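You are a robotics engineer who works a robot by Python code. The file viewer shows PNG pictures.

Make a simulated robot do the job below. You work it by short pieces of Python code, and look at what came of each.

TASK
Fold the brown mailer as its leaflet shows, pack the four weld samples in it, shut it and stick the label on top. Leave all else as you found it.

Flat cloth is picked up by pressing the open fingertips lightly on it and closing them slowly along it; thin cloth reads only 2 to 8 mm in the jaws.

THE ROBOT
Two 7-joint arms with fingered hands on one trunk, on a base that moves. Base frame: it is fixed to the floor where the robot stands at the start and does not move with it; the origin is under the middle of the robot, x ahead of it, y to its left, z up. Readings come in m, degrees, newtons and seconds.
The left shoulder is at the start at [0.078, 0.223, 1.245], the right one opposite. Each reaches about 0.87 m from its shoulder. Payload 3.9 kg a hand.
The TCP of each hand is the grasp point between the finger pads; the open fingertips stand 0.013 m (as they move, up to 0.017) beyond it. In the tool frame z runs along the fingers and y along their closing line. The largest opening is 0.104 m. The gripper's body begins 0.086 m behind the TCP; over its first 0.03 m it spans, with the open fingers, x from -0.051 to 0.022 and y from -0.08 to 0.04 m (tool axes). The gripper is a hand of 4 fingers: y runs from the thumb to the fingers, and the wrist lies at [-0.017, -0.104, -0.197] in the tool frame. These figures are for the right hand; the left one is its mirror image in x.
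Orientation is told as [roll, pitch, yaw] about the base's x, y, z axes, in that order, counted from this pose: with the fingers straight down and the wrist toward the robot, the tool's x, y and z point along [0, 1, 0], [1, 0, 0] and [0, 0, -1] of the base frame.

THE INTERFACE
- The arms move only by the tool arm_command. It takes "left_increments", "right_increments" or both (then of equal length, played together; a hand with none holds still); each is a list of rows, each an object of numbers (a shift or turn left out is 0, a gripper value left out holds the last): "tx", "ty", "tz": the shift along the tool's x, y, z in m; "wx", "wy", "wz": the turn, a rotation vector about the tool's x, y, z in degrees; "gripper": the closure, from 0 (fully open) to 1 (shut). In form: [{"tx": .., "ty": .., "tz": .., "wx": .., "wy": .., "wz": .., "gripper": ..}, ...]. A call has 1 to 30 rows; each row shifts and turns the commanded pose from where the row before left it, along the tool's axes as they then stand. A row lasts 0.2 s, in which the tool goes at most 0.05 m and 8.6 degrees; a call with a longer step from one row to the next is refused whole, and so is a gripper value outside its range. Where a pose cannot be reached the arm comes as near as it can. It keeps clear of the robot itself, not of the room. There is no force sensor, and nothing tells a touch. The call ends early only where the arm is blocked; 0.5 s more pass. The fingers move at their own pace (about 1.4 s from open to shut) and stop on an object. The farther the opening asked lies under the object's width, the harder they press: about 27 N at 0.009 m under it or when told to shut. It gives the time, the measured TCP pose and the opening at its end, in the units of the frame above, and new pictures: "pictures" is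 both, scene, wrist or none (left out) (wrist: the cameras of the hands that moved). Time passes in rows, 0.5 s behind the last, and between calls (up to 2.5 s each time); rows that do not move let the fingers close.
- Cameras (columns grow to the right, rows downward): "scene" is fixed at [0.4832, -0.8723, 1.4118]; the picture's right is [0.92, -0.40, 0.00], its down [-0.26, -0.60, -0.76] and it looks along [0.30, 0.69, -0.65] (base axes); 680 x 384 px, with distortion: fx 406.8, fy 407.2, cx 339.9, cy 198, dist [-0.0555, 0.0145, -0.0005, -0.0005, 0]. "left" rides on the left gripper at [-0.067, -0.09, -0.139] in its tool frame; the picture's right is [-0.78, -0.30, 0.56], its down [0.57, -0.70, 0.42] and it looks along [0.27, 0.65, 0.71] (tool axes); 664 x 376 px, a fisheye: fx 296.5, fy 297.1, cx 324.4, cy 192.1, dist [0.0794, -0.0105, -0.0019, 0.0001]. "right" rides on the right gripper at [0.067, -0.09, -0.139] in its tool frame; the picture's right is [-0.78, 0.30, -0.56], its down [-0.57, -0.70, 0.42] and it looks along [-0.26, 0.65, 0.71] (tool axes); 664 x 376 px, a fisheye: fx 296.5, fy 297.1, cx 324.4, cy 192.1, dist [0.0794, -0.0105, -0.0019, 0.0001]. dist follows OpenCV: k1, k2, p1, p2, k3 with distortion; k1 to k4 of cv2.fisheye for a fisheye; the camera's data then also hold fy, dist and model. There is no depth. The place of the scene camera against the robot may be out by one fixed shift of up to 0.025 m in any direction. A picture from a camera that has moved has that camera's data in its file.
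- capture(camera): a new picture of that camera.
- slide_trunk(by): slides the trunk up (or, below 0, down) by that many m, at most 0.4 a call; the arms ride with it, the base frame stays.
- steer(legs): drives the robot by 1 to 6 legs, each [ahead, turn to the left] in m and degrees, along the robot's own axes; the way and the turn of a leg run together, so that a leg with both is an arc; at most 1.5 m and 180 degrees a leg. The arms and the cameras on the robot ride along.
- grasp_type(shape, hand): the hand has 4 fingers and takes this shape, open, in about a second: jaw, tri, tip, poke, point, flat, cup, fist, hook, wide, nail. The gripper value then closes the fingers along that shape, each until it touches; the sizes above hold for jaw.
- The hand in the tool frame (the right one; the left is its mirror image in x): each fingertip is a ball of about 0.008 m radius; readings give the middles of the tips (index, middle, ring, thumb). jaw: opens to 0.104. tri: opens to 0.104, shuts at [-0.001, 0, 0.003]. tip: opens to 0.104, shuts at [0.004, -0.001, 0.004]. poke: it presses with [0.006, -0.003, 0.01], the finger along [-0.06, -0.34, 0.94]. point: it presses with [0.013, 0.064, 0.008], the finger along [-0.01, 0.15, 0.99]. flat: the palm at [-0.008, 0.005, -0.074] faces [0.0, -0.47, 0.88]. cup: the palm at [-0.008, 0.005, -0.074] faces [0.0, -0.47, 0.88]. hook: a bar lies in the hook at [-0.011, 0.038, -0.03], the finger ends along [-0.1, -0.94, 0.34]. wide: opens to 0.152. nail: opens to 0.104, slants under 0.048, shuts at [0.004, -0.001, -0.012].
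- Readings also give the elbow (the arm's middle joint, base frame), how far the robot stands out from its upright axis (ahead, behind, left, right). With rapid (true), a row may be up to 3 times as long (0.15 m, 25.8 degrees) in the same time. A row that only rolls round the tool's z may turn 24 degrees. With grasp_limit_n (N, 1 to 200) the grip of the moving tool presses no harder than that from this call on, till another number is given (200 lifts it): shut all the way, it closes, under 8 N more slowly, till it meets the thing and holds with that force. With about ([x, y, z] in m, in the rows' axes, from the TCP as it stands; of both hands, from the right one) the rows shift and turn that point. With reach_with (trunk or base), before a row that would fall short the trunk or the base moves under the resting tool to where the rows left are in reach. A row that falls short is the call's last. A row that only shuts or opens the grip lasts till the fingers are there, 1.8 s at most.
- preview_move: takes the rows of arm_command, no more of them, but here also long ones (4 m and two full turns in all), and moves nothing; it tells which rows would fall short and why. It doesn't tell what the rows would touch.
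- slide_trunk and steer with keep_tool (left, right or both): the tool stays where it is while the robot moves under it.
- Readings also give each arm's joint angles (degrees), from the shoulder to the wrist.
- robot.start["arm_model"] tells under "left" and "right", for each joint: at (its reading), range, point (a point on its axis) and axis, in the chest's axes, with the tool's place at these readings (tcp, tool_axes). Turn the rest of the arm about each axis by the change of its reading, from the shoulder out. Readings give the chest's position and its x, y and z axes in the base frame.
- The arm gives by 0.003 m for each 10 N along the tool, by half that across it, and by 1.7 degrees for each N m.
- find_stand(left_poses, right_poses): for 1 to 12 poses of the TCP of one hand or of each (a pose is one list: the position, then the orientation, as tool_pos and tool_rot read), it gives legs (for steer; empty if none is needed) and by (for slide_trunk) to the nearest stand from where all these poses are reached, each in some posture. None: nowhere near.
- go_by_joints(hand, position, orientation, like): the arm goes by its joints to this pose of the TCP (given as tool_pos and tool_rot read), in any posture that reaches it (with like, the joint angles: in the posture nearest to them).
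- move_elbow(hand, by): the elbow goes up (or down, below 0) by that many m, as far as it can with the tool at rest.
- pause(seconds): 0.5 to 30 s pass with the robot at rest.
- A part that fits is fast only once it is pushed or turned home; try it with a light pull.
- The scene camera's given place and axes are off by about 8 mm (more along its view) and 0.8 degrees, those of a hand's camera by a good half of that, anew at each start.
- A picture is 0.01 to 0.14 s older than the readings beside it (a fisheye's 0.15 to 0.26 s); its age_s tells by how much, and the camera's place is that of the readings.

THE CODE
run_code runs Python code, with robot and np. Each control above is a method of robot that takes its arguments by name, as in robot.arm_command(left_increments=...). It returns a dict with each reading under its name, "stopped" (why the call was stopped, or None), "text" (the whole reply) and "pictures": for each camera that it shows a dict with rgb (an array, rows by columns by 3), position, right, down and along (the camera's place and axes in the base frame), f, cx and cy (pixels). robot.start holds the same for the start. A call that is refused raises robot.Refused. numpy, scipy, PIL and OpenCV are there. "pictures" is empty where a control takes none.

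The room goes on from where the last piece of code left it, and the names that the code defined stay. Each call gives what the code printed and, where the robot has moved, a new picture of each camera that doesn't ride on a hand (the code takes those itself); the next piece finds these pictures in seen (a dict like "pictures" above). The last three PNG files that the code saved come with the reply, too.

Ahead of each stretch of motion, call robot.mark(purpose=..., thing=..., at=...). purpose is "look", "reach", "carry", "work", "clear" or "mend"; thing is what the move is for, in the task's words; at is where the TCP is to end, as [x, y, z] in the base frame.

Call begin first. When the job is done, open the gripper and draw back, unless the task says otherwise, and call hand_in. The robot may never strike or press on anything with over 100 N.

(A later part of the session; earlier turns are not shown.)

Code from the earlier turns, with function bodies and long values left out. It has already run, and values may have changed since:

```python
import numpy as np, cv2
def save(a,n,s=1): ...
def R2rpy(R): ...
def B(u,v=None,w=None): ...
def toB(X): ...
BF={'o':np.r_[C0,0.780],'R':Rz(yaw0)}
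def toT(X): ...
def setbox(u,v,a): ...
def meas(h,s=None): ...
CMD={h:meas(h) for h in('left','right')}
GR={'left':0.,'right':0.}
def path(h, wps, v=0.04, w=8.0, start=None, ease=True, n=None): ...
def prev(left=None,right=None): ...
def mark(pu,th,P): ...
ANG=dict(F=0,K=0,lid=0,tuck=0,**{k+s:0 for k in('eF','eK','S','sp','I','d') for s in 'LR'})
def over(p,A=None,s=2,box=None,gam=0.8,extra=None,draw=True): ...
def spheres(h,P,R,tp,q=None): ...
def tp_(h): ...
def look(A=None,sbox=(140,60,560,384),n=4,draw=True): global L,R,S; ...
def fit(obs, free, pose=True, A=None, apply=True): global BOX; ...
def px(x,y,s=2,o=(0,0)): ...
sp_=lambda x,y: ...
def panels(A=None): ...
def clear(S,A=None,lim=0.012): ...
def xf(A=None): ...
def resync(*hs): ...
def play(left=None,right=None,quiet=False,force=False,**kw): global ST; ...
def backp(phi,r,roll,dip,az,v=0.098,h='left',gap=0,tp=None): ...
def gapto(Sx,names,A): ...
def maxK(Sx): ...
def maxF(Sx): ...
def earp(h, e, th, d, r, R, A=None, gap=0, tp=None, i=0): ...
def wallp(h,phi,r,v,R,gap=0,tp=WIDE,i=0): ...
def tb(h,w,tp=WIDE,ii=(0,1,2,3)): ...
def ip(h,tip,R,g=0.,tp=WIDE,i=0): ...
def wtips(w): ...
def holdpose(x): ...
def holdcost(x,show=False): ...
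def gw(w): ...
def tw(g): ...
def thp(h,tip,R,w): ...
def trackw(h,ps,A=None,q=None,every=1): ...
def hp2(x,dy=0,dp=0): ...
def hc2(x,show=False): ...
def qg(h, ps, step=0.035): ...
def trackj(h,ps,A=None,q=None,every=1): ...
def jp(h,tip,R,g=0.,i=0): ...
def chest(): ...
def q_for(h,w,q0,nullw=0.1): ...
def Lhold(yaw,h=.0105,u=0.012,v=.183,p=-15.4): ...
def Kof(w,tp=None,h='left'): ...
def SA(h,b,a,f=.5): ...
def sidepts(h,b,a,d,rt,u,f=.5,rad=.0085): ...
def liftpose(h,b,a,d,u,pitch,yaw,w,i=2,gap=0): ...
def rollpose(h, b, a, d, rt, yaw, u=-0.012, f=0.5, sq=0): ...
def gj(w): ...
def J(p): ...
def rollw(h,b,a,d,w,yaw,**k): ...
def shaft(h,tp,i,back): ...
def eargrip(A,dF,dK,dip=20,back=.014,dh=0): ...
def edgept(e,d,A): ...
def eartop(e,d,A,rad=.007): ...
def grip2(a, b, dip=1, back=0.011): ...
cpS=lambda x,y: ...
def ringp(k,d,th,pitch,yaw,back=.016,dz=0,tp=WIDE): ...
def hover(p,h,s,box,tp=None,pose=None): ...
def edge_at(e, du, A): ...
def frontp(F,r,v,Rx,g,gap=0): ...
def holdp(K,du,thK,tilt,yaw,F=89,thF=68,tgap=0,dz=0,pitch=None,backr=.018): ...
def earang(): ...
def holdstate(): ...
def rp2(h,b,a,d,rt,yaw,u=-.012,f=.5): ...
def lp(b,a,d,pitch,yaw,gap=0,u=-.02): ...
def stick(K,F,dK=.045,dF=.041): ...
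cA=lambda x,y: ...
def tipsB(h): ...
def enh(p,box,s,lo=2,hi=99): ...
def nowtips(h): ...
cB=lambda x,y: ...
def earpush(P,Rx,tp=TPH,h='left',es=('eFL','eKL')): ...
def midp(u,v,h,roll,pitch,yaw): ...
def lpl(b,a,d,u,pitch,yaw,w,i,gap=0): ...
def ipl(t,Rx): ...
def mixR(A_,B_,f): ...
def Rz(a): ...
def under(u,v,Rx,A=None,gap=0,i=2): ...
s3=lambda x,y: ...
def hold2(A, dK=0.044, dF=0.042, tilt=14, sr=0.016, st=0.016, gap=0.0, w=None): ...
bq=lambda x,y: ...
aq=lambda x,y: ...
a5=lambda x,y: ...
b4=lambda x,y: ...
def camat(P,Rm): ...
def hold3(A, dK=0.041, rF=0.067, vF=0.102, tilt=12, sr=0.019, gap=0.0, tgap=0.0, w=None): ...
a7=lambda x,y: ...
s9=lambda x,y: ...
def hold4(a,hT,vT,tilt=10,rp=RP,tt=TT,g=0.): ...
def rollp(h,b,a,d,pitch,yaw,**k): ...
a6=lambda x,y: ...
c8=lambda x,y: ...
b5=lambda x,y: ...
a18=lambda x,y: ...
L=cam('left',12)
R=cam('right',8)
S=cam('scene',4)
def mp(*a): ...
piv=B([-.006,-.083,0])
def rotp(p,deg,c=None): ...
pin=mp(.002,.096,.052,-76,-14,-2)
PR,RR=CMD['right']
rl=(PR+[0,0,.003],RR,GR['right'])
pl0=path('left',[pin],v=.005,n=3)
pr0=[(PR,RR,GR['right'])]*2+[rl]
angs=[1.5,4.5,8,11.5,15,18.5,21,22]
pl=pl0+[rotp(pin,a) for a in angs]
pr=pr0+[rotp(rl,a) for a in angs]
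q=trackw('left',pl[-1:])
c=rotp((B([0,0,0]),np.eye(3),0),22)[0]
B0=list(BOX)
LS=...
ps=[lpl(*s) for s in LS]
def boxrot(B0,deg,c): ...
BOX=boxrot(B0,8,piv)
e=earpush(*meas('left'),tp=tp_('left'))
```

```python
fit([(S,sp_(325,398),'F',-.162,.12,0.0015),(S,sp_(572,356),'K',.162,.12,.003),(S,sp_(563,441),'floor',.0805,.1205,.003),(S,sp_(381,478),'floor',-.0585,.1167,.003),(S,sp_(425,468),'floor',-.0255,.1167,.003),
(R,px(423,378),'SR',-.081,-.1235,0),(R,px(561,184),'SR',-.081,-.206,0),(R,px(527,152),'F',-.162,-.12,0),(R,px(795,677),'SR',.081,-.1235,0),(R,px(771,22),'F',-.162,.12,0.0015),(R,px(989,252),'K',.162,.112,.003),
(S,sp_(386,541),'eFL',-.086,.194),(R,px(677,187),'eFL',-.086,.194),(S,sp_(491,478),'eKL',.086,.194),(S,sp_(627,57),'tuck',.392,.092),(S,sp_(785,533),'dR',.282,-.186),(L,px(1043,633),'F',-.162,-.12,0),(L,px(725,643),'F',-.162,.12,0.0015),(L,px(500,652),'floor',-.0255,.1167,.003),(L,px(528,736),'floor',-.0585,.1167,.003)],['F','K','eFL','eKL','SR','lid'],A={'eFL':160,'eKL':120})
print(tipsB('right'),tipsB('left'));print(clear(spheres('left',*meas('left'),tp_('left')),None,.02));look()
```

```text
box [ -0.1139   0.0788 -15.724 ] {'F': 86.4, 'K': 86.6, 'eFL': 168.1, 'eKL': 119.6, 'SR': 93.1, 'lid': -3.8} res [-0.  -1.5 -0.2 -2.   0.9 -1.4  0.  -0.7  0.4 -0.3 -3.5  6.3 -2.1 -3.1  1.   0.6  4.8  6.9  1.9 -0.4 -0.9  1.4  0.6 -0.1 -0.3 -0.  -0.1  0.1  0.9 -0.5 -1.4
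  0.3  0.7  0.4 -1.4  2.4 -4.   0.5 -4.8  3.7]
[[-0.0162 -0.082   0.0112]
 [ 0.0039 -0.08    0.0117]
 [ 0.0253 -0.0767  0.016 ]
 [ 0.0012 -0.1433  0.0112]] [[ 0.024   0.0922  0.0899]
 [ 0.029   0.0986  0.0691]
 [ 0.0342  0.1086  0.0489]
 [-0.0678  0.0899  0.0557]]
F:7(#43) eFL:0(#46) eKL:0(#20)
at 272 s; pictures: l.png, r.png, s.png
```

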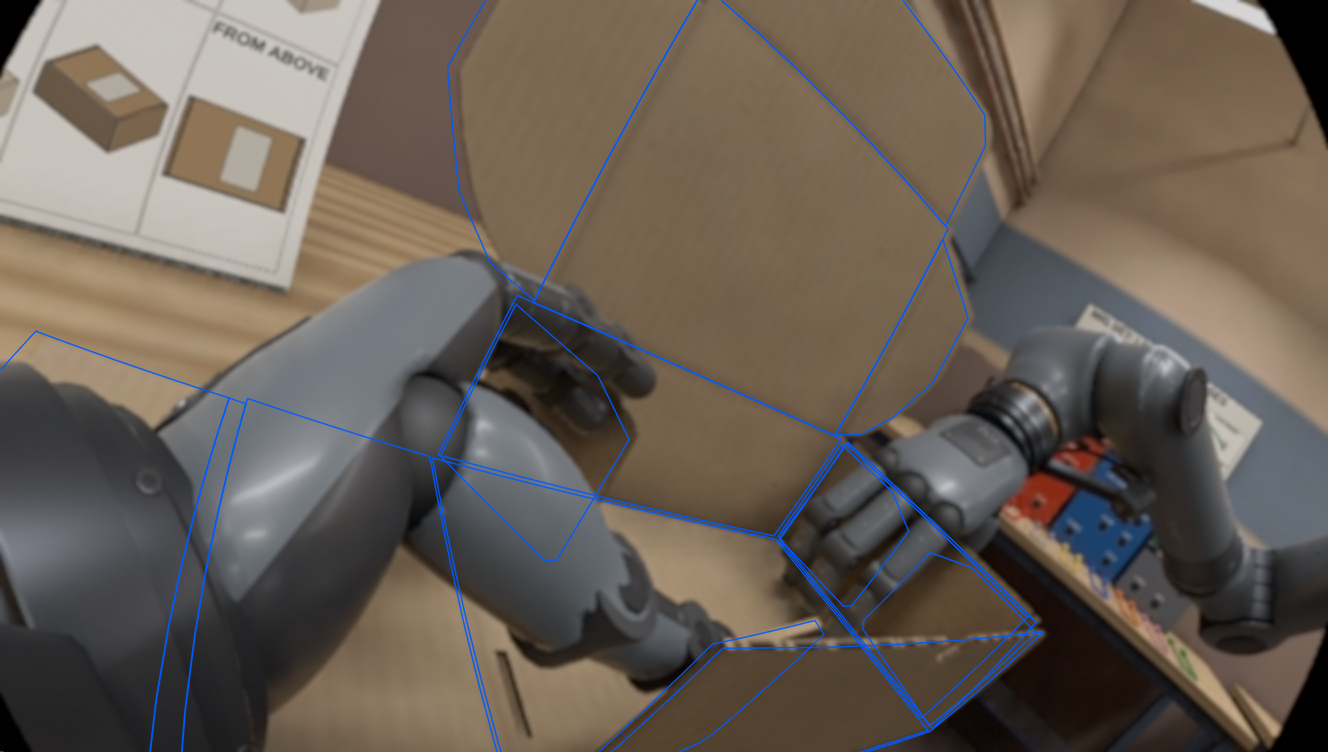

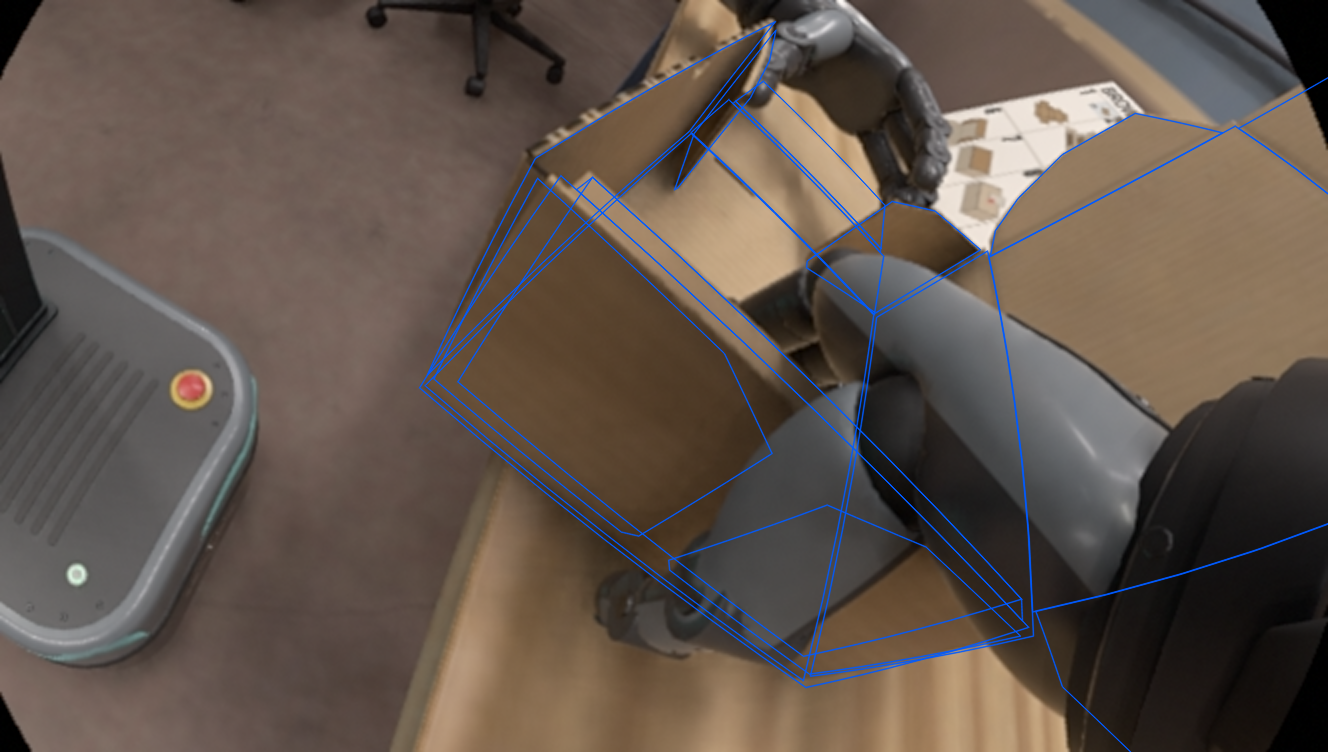

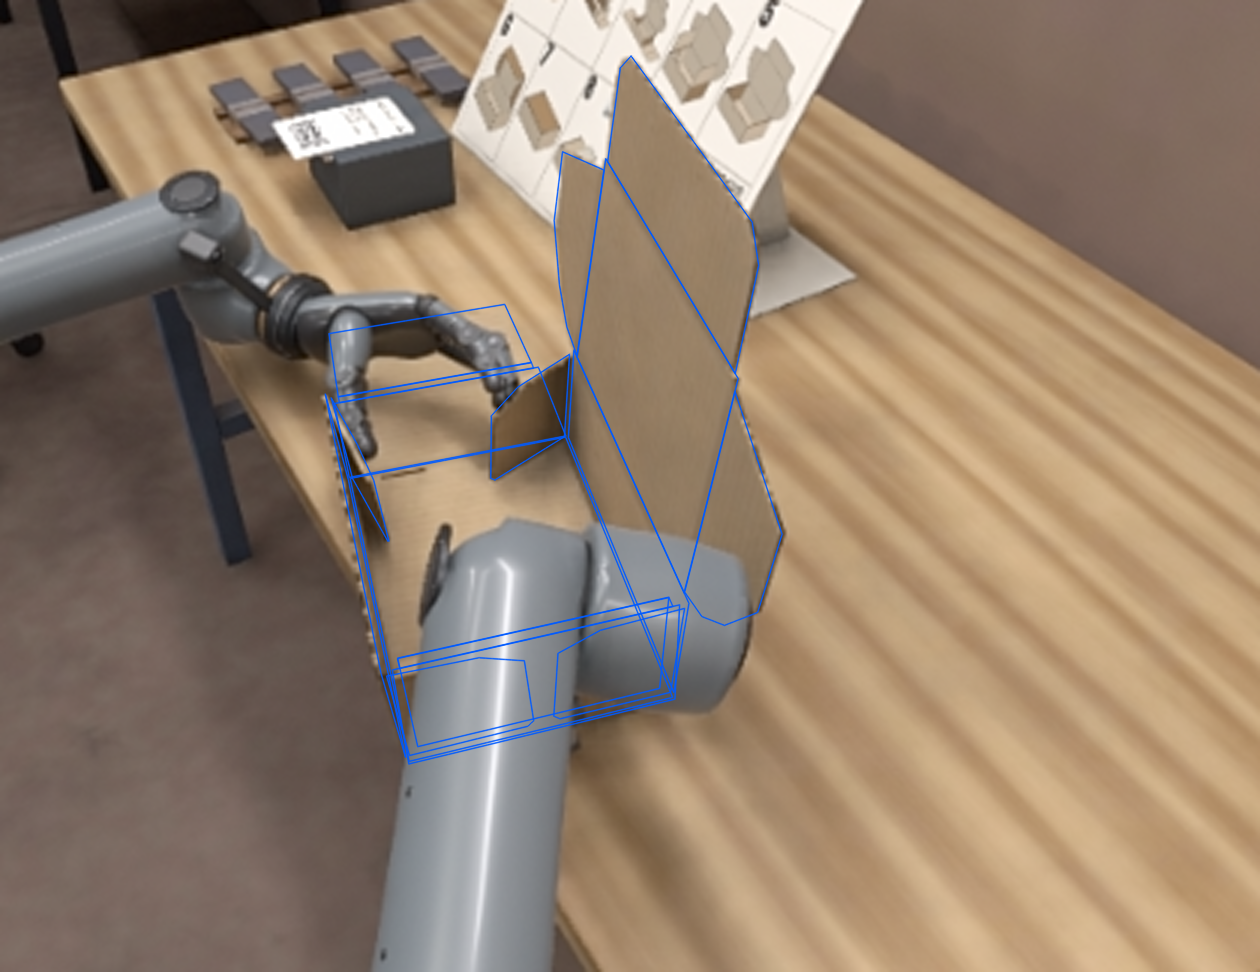

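```python
B0=list(BOX);piv=B([-.006,-.081,0]);pL=(*CMD['left'],GR['left']);pR=(*CMD['right'],GR['right'])
angs=[1.2,3.6,6.6,9.8,13,16.2,19,21,21.5]
pl=[rotp(pL,a) for a in angs];pr=[rotp(pR,np.clip(a-5,0,99)*14/16.5) for a in angs]
mark('work','mailer: turn it so that the left flap overhangs the table edge',pl[-1][0])
play(pl,pr)
BOX=boxrot(B0,20,piv);setbox(*BOX)
print(BOX,tipsB('right'),tipsB('left'));look()
```

```text
left B [-0.084   0.0779  0.069 ] err mm [ 0.9 -1.3  1. ] deg 0.1 w 0.0824 q [-34.2, 26.0, -1.4, 131.0, 102.6, -31.8, -8.1]
right B [ 0.0039 -0.1098  0.0146] err mm [-1.7  1.1  2.6] deg 0.6 w 0.0463 q [26.0, 44.6, -38.2, 115.9, 79.0, -72.9, -43.9]
[np.float64(-0.14169424308035633), np.float64(0.0836844472397258), np.float64(4.276041610767706)] [[-0.0172 -0.0804  0.0126]
 [ 0.0036 -0.081   0.0121]
 [ 0.0252 -0.08    0.0164]
 [-0.0059 -0.1436  0.012 ]] [[ 0.0199  0.0925  0.0905]
 [ 0.0247  0.0988  0.0697]
 [ 0.0296  0.1088  0.0495]
 [-0.0722  0.0874  0.0558]]
at 274 s; pictures: scene, l.png, r.png, s.png
```

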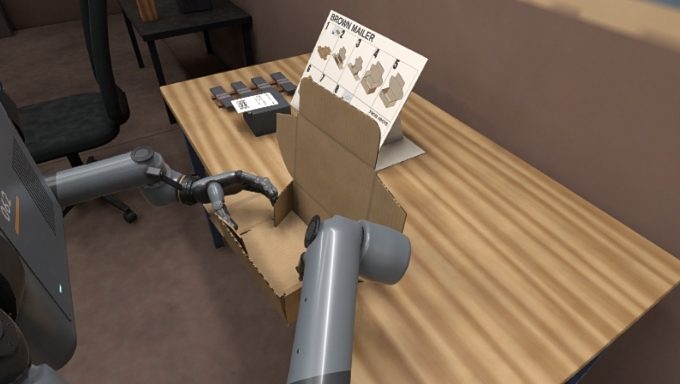

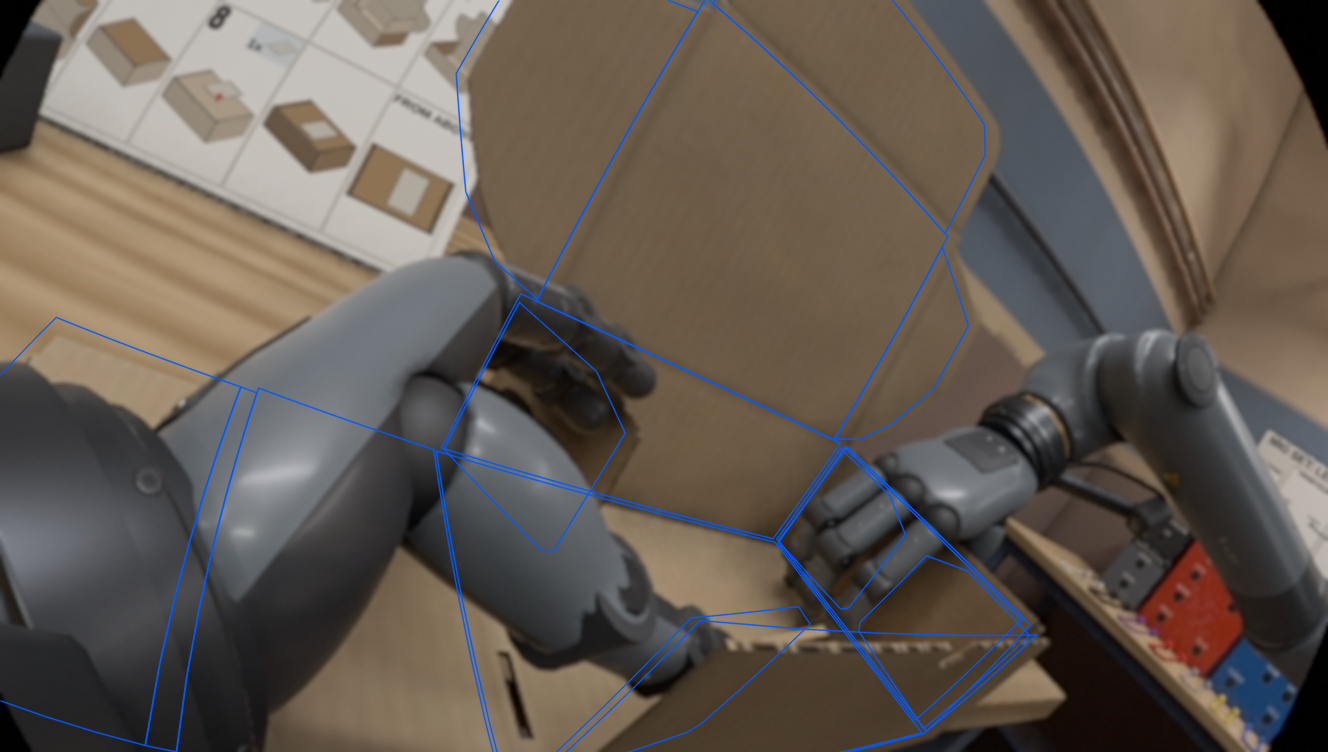

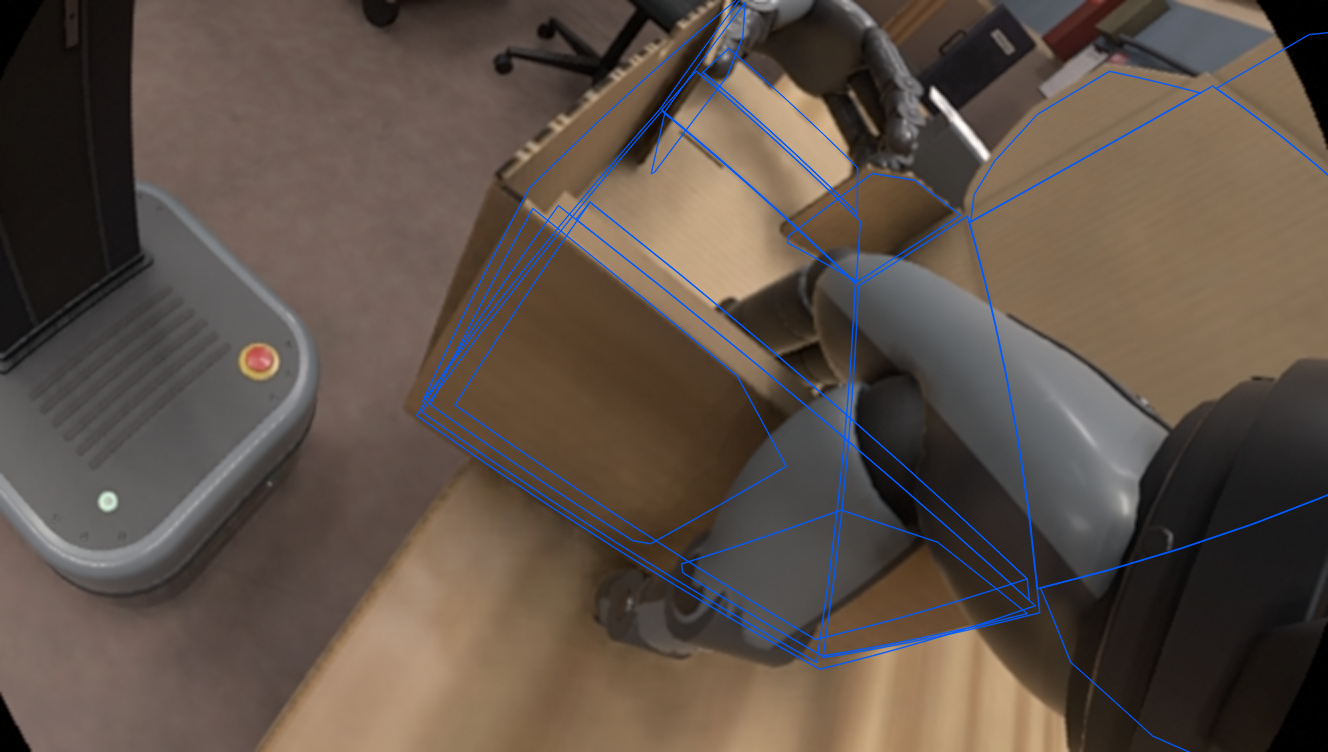

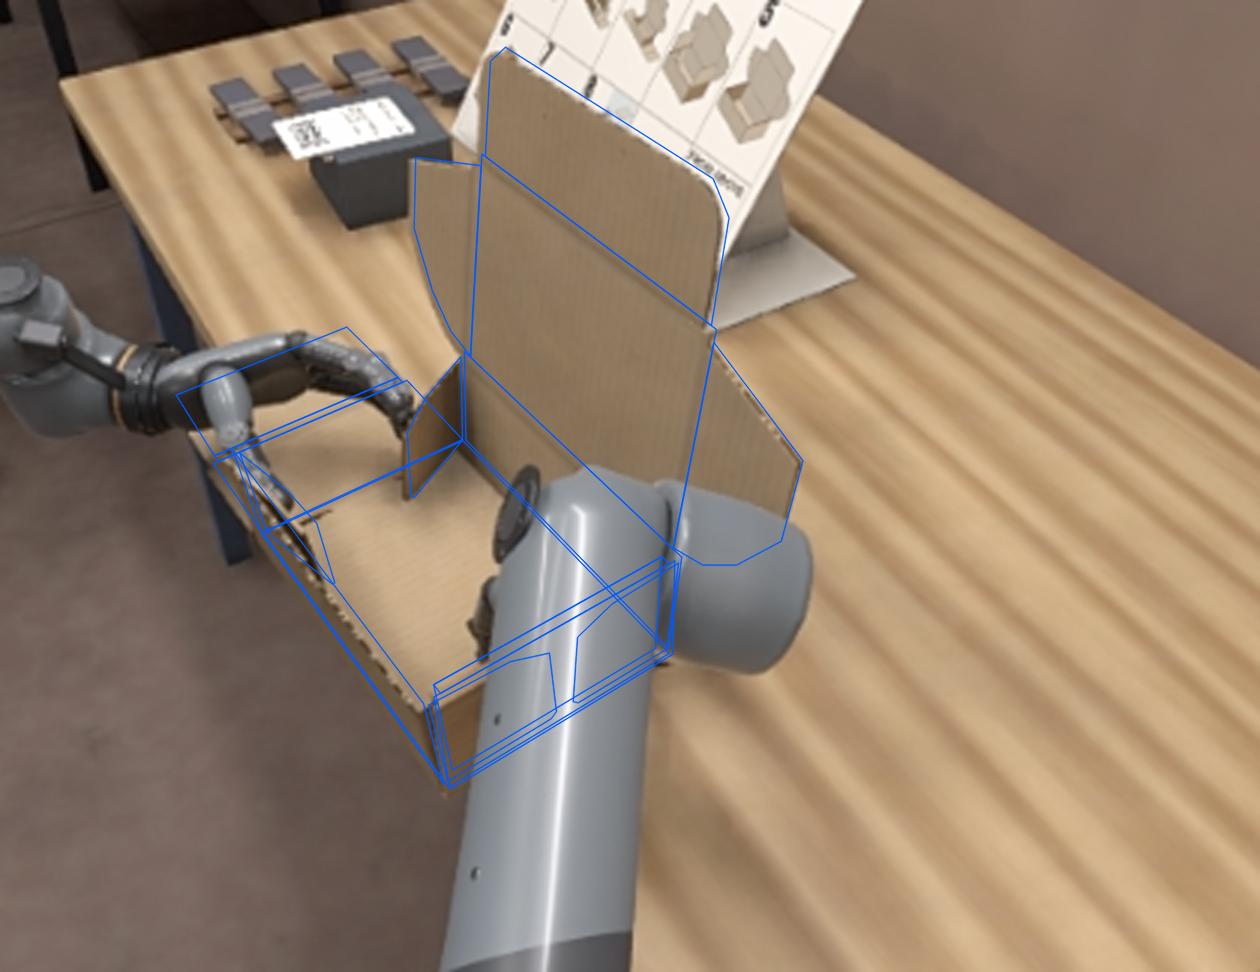

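```python
fit([(S,sp_(465,352),'K',.162,.12,.003),(S,sp_(461,441),'floor',.0805,.1205,.003),(S,sp_(297,525),'floor',-.0585,.1167,.003),(S,sp_(332,511),'floor',-.0255,.1167,.003),(S,sp_(423,712),'F',-.162,-.12,0.0015),(S,sp_(445,797),'SR',-.081,-.1235,0),
(R,px(405,408),'SR',-.081,-.1235,0),(R,px(541,206),'SR',-.081,-.206,0),(R,px(497,175),'F',-.162,-.12,0),(R,px(679,132),'floor',-.0585,.1167,.003),(R,px(722,167),'floor',-.0255,.1167,.003),(R,px(966,215),'K',.162,.112,.003),
(S,sp_(405,498),'eKL',.086,.194),(S,sp_(500,50),'tuck',.392,.092),(S,sp_(803,462),'dR',.282,-.186),(S,sp_(412,160),'dL',.282,.186),(L,px(1048,641),'F',-.162,-.12,0),(L,px(726,646),'F',-.162,.12,0.0015),(L,px(503,652),'floor',-.0255,.1167,.003),(L,px(529,736),'floor',-.0585,.1167,.003),(L,px(52,336),'IL',.074,.293,.003)],['F','K','eKL','SR','lid','SL'])
print(tipsB('right'),tipsB('left'))
PL,RL=CMD['left'];g82=GR['left'];PR,RR=CMD['right']
P1=PL+BF['R']@[.034,-.002,0];print(earpush(P1,RL))
l0=lpl(*LS[0]);l0=(l0[0],l0[1],g82);print(toB(l0[0]))
wl=[(P1,RL,g82,.012),(PL+BF['R']@[.015,.05,.004],RL,g82),(B([-.06,.205,.062]),mixR(RL,l0[1],.3),g82),(B([-.135,.245,.02]),mixR(RL,l0[1],.7),g82),(l0[0]+BF['R']@[-.04,0,-.008],l0[1],g82),(l0[0]+[0,0,-.004],l0[1],g82,.02)]
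pl=path('left',wl,v=.035,w=7.5);trackw('left',pl,{'eFL':120,'eKL':100})
pr=path('right',[(PR-[0,0,.005],RR,GR['right'])],n=2);prev(pl,pr);
```

```text
box [-0.1457  0.0812  4.8693] {'F': 85.6, 'K': 84.7, 'eKL': 118.6, 'SR': 94.2, 'lid': -1.5, 'SL': -0.3} res [-1.7  0.8 -0.9  1.  -2.3  1.   0.3 -1.1 -1.2 -0.3  1.5  0.1 -2.9  6.4 -1.6 -1.6 -0.6  1.   1.2  0.   1.6  1.  -0.6  1.7 -0.   0.1  0.1 -0.3  0.1  0.  -0.5
 -0.  -1.5  0.7 -0.5  0.2 -3.2 -1.1 -3.8  1.1 -1.2 -0.2]
[[-0.0139 -0.0781  0.0126]
 [ 0.0069 -0.0789  0.0121]
 [ 0.0285 -0.0781  0.0164]
 [-0.0032 -0.1414  0.012 ]] [[ 0.025   0.0944  0.0905]
 [ 0.0298  0.1007  0.0697]
 [ 0.0349  0.1107  0.0495]
 [-0.0672  0.0904  0.0558]]
[np.float64(128.5), np.float64(151.5)]
[-0.1084  0.2527 -0.0726]
0 [[0.038, 0.095, 0.089], [0.047, 0.111, 0.048], [-0.055, 0.092, 0.056]] [-32.  25.  -2. 129. 101. -32.  -6.] e0.000 m14 eFL:-10(#45) eKL:-8(#19)
1 [[0.053, 0.094, 0.089], [0.062, 0.11, 0.048], [-0.04, 0.091, 0.056]] [-29.  25.  -2. 128.  99. -32.  -4.] e0.000 m16 eFL:-5(#46) eKL:-5(#32)
2 [[0.059, 0.094, 0.089], [0.068, 0.11, 0.048], [-0.034, 0.091, 0.056]] [-28.  24.  -2. 127.  98. -33.  -3.] e0.000 m17 K:10(#33) eFL:-8(#46) eKL:-6(#32)
3 [[0.055, 0.109, 0.091], [0.064, 0.125, 0.049], [-0.038, 0.107, 0.057]] [-29.  23.   1. 127. 100. -36.  -5.] e0.000 m17 eFL:2(#46) eKL:-8(#20)
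4 [[0.039, 0.148, 0.093], [0.049, 0.163, 0.052], [-0.053, 0.145, 0.06]] [-32.  22.   9. 127. 105. -43.  -8.] e0.000 m17 
5 [[0.02, 0.168, 0.096], [0.033, 0.187, 0.057], [-0.07, 0.17, 0.053]] [-35.  18.  14. 127. 107. -50. -17.] e0.000 m16 
6 [[-0.004, 0.185, 0.095], [0.013, 0.207, 0.06], [-0.088, 0.191, 0.044]] [-37.  14.  19. 128. 109. -56. -26.] e0.000 m16 
7 [[-0.027, 0.197, 0.093], [-0.007, 0.222, 0.061], [-0.106, 0.209, 0.035]] [-39.  11.  23. 128. 110. -62. -35.] e0.000 m15 
8 [[-0.053, 0.208, 0.088], [-0.03, 0.235, 0.061], [-0.126, 0.225, 0.023]] [-42.   7.  26. 128. 112. -67. -44.] e0.000 m15 
9 [[-0.08, 0.216, 0.079], [-0.054, 0.245, 0.057], [-0.147, 0.24, 0.01]] [-44.   4.  29. 128. 114. -72. -54.] e0.000 m16 
10 [[-0.102, 0.221, 0.066], [-0.074, 0.252, 0.049], [-0.161, 0.252, -0.007]] [-45.   2.  31. 126. 115. -76. -64.] e0.000 m17 
11 [[-0.115, 0.223, 0.046], [-0.085, 0.255, 0.035], [-0.167, 0.26, -0.029]] [-45.   1.  31. 123. 115. -79. -74.] e0.000 m20 
12 [[-0.125, 0.222, 0.002], [-0.094, 0.255, -0.004], [-0.17, 0.266, -0.075]] [-43.   1.  30. 116. 115. -81. -88.] e0.000 m22 IL:11(#33)
13 [[-0.132, 0.221, -0.038], [-0.101, 0.254, -0.038], [-0.169, 0.272, -0.114]] [ -41.    1.   30.  108.  114.  -82. -100.] e0.000 m24 
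14 [[-0.131, 0.221, -0.044], [-0.099, 0.254, -0.042], [-0.164, 0.275, -0.12]] [ -41.    2.   29.  107.  114.  -82. -104.] e0.000 m24 
15 [[-0.109, 0.221, -0.043], [-0.078, 0.253, -0.04], [-0.142, 0.275, -0.119]] [ -38.    3.   29.  106.  114.  -80. -103.] e0.000 m26 
16 [[-0.094, 0.221, -0.04], [-0.063, 0.253, -0.038], [-0.128, 0.274, -0.116]] [ -36.    4.   28.  106.  113.  -79. -102.] e0.000 m26 IL:4(#29)
17 rows: every row is in reach
left fingertips at the last pose, as now bent (base frame): [[0.463, -0.17, 0.74], [0.476, -0.153, 0.741], [0.486, -0.132, 0.744], [0.419, -0.127, 0.664]]
right fingertips at the last pose, as now bent (base frame): [[0.617, -0.441, 0.784], [0.638, -0.436, 0.784], [0.658, -0.43, 0.788], [0.643, -0.499, 0.784]]
at 274 s; pictures: scene
```

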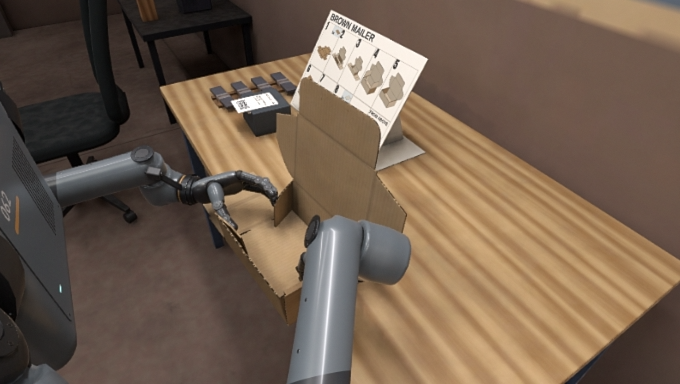

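```python
wl=[(P1,RL,g82,.012),(PL+BF['R']@[.015,.05,.004],RL,g82),(B([-.06,.205,.062]),mixR(RL,l0[1],.3),g82),(B([-.143,.245,.02]),mixR(RL,l0[1],.7),g82),(l0[0]+BF['R']@[-.04,0,-.006],l0[1],g82)]
pl=path('left',wl,v=.035,w=7.5)
mark('reach','left side flap of the mailer: get under its overhanging edge',l0[0])
play([(PL,RL,g82)]+pl,pr)
print(tipsB('right'),tipsB('left'));ANG.update(eFL=88,eKL=82);look()
```

```text
left B [-0.1495  0.2505 -0.0762] err mm [-1.1 -2.2  2.4] deg 0.4 w 0.0819 q [-45.5, 12.4, 21.9, 107.0, 124.3, -73.6, -109.3]
right B [-0.0031 -0.1088  0.0143] err mm [-0.8  2.   7.3] deg 0.3 w 0.0458 q [26.0, 44.4, -38.2, 115.5, 79.1, -72.8, -44.3]
[[-0.0136 -0.0777  0.0124]
 [ 0.0078 -0.0777  0.0119]
 [ 0.0288 -0.0776  0.0162]
 [-0.0034 -0.1393  0.0102]] [[-0.1362  0.2181 -0.0408]
 [-0.1201  0.2331 -0.0408]
 [-0.1047  0.2504 -0.0369]
 [-0.1677  0.2718 -0.1171]]
at 278 s; pictures: scene, l.png, r.png, s.png
```

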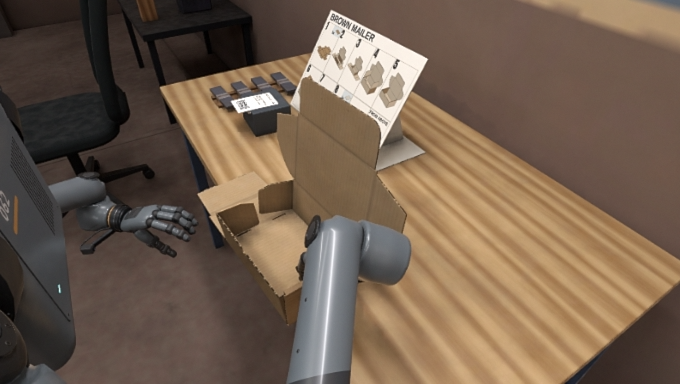

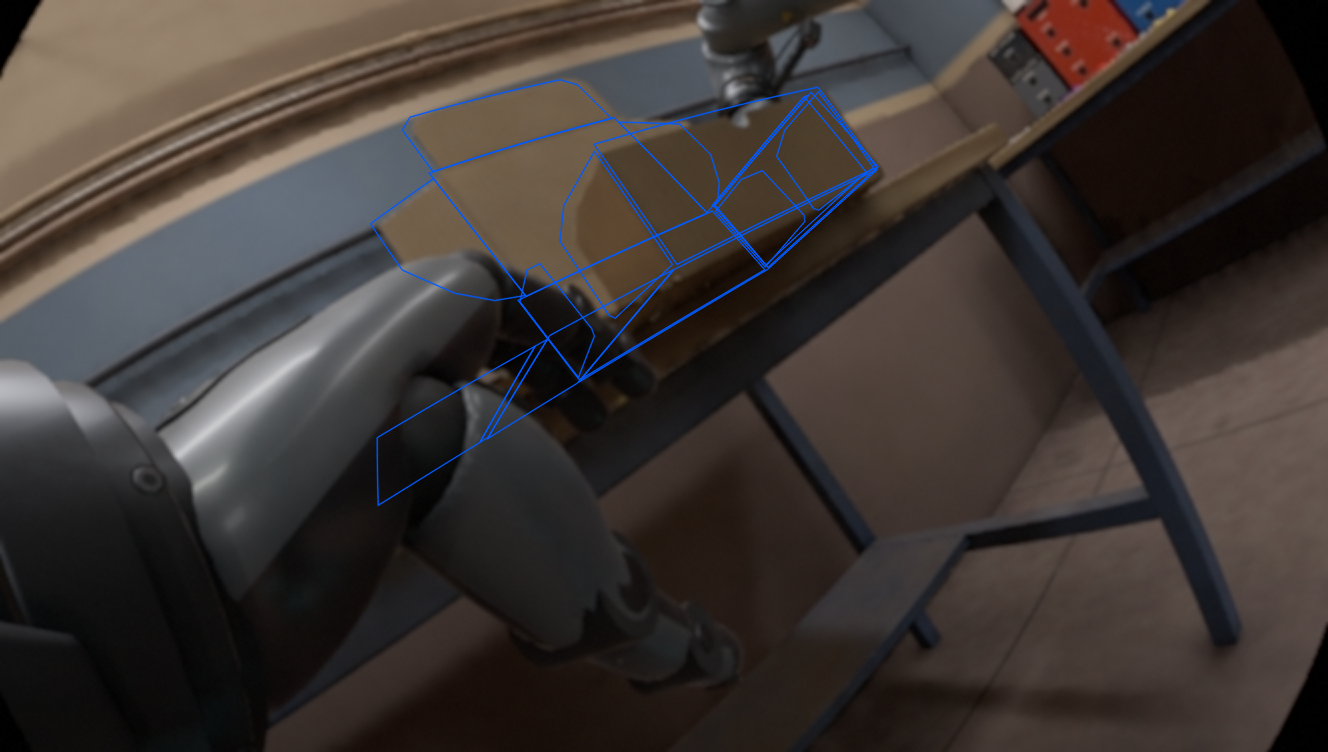

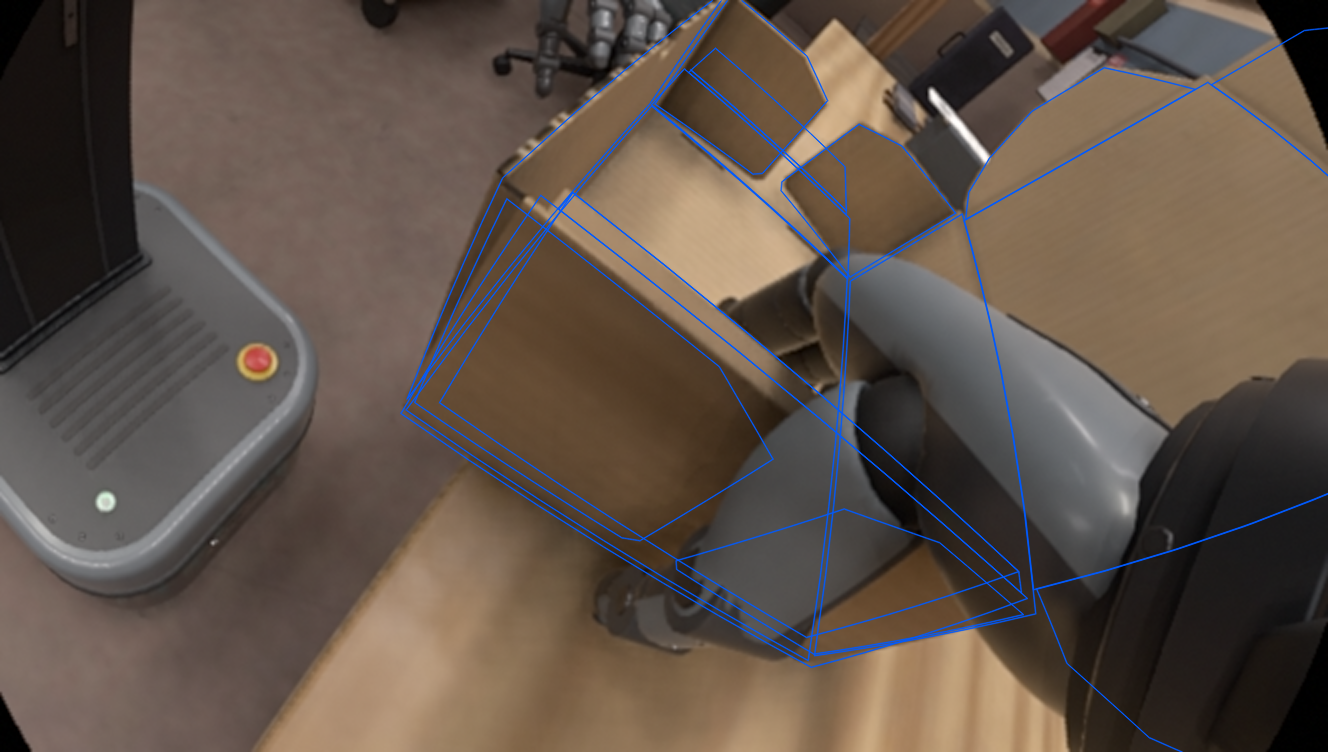

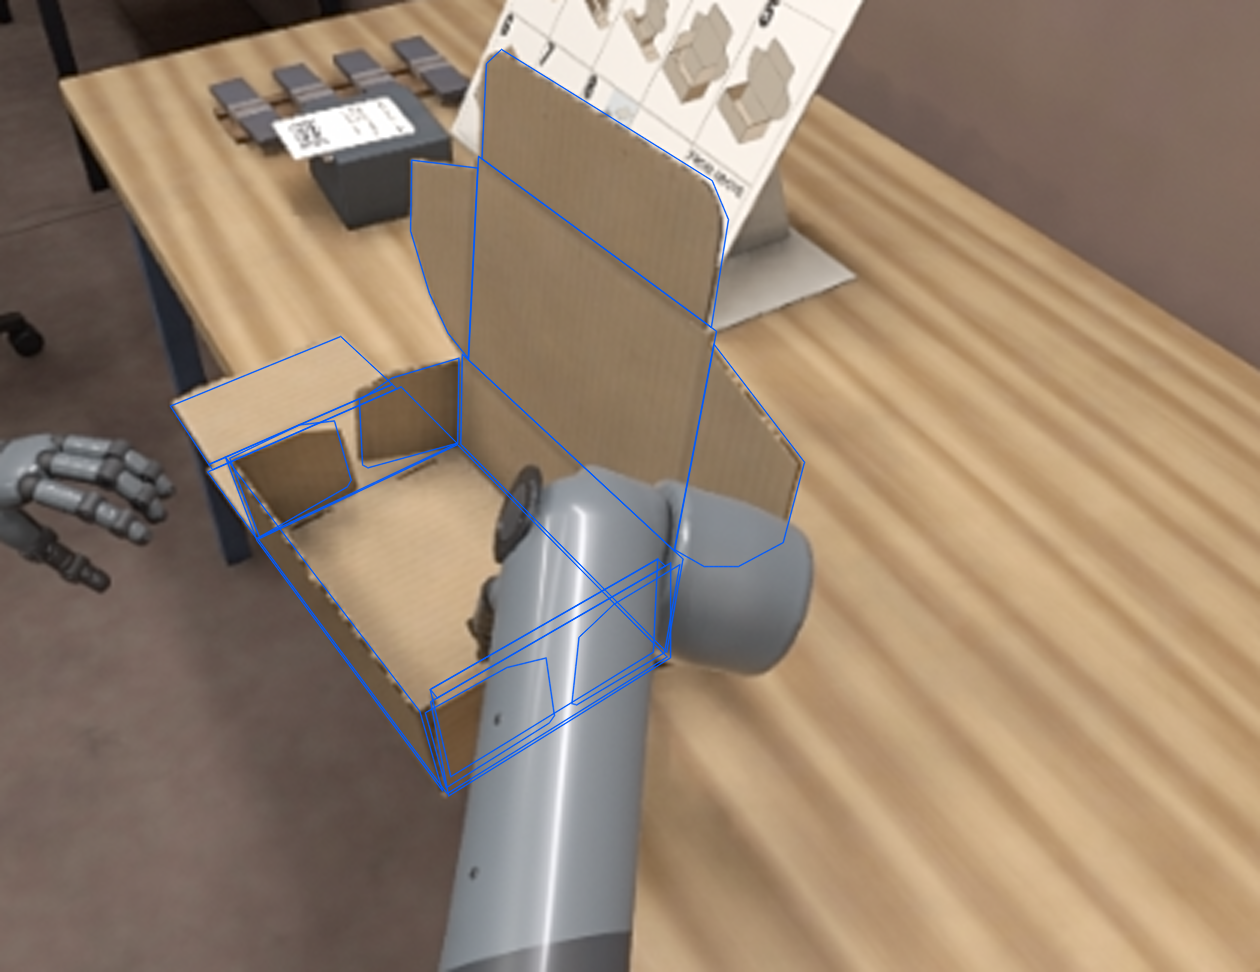

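```python
ANG.update(eFL=91,eKL=78.5)
ps=[(p[0],p[1],g82) for p in (lpl(*s) for s in LS)]
pl=path('left',[(ps[0][0]-[0,0,.004],ps[0][1],g82)]+ps[1:5],v=.022,w=6)
mark('work','left side wall of the mailer: fold it up',ps[4][0])
play(pl)
print(tipsB('right'),tipsB('left'));ANG.update(SA('left',40,7));look()
```

```text
left B [-0.0708  0.2599  0.0473] err mm [-0.4  0.2  0.7] deg 0.3 w 0.0806 q [-35.7, 27.9, 26.9, 116.6, 127.8, -74.1, -86.9]
right B [-0.0004 -0.1098  0.0156] err mm [1.9 1.  8.6] deg 0.6 w 0.0474 q [25.8, 44.5, -37.7, 115.4, 79.5, -72.3, -44.6]
[[-0.0096 -0.0777  0.0124]
 [ 0.0108 -0.0788  0.0136]
 [ 0.0318 -0.0789  0.018 ]
 [-0.0006 -0.1407  0.0126]] [[-0.0656  0.2252  0.0826]
 [-0.0462  0.2371  0.0811]
 [-0.027   0.2482  0.0868]
 [-0.0834  0.2851  0.0065]]
at 281 s; pictures: scene, l.png, r.png, s.png
```

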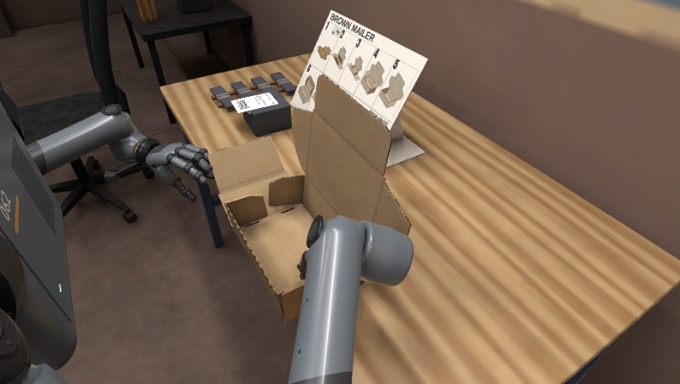

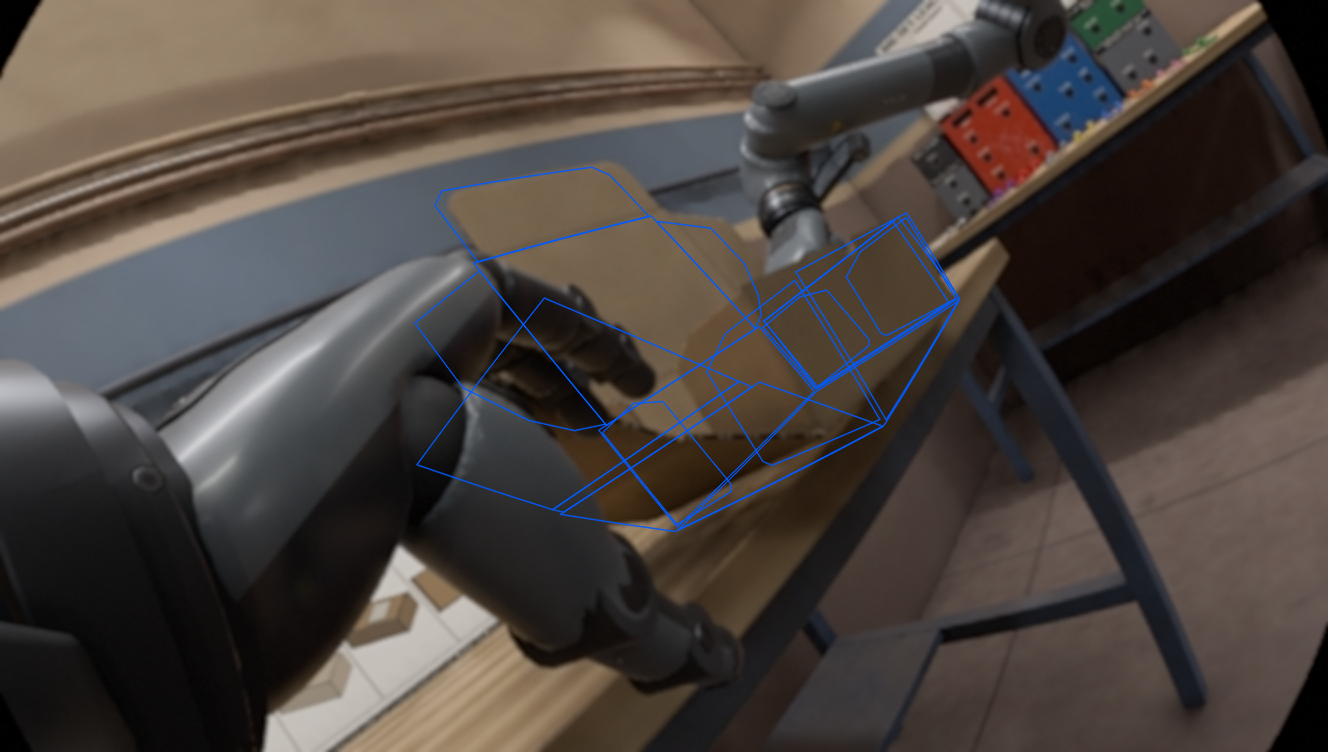

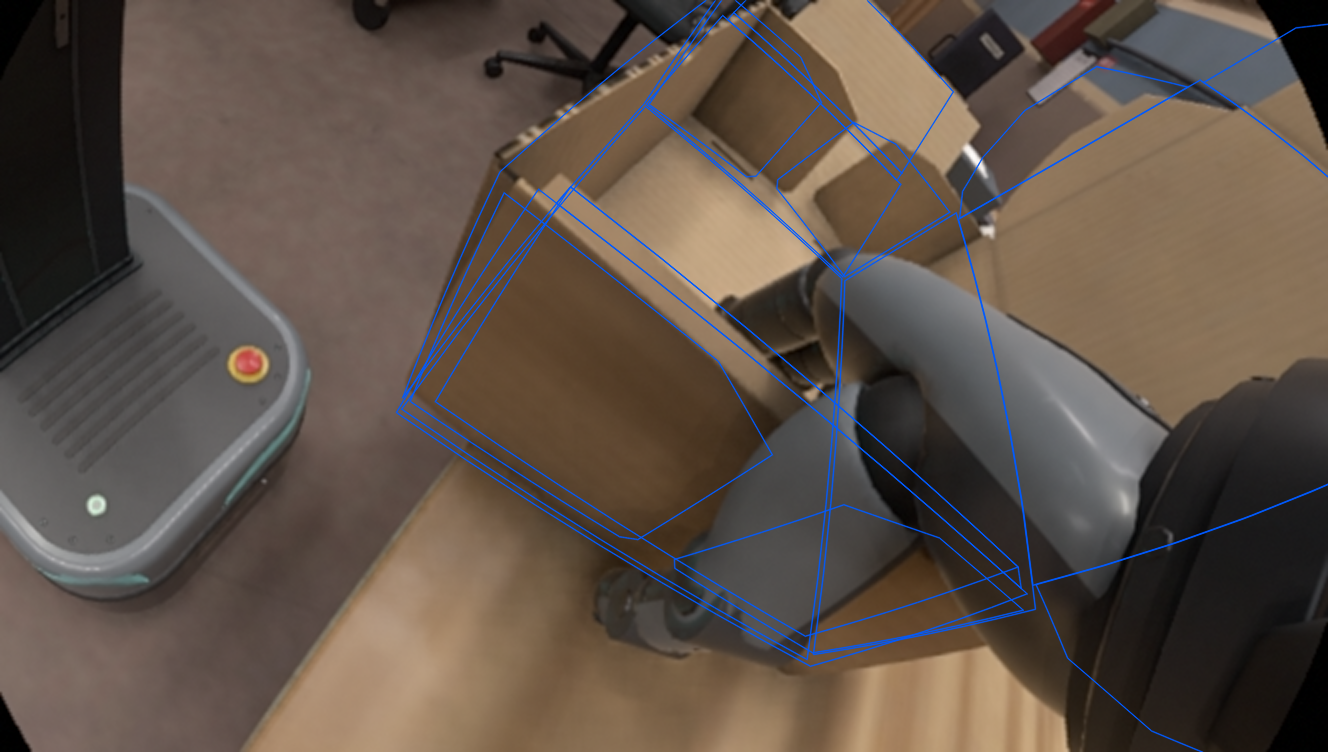

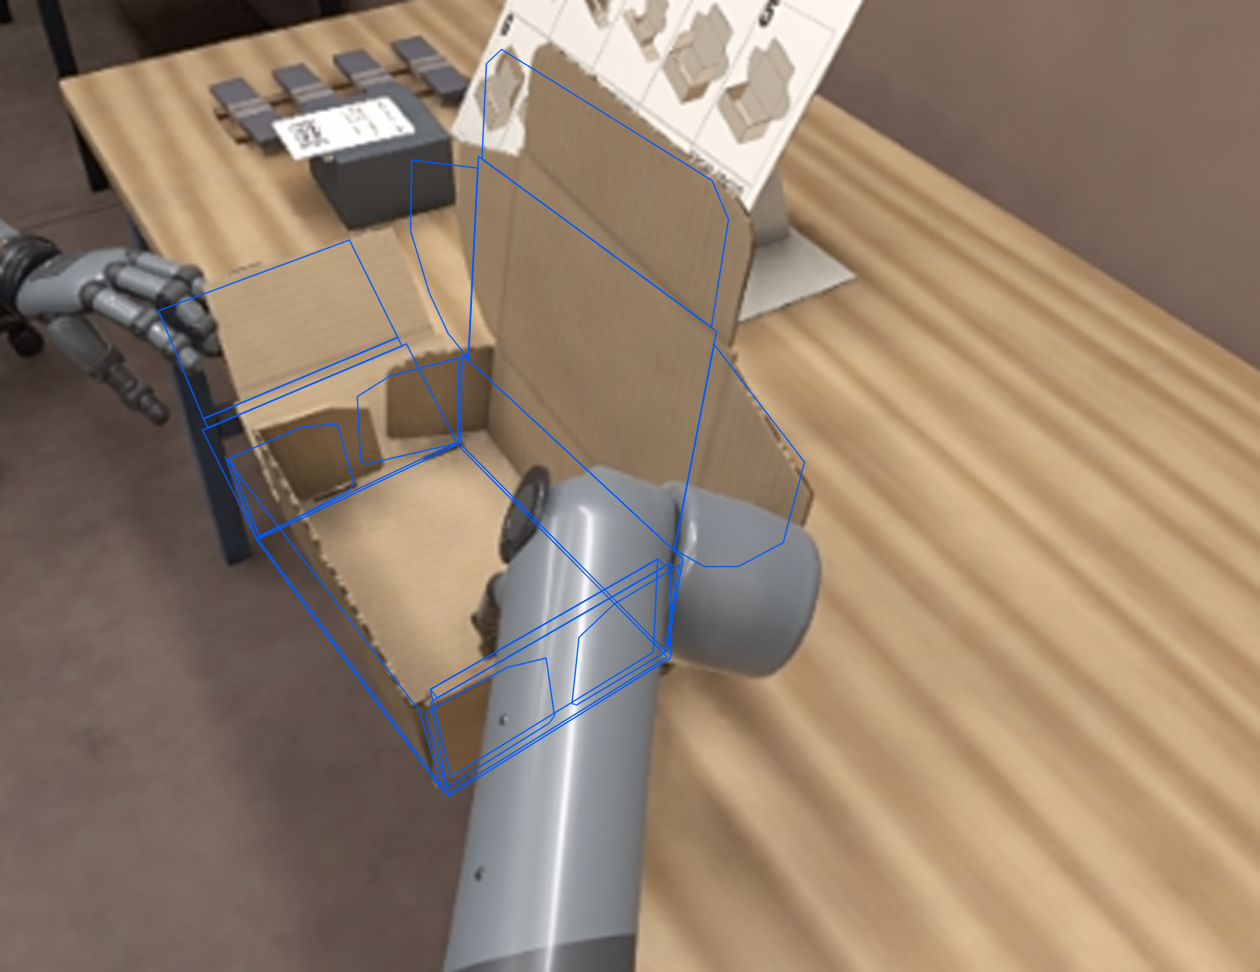

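```python
save(over(S,None,8,(160,125,320,245),draw=False),'c.png');save(enh(R,(190,0,510,220),4),'b.png');save(enh(L,(230,100,500,280),4),'a.png')
```

```text
at 281 s; pictures: c.png, b.png, a.png
```

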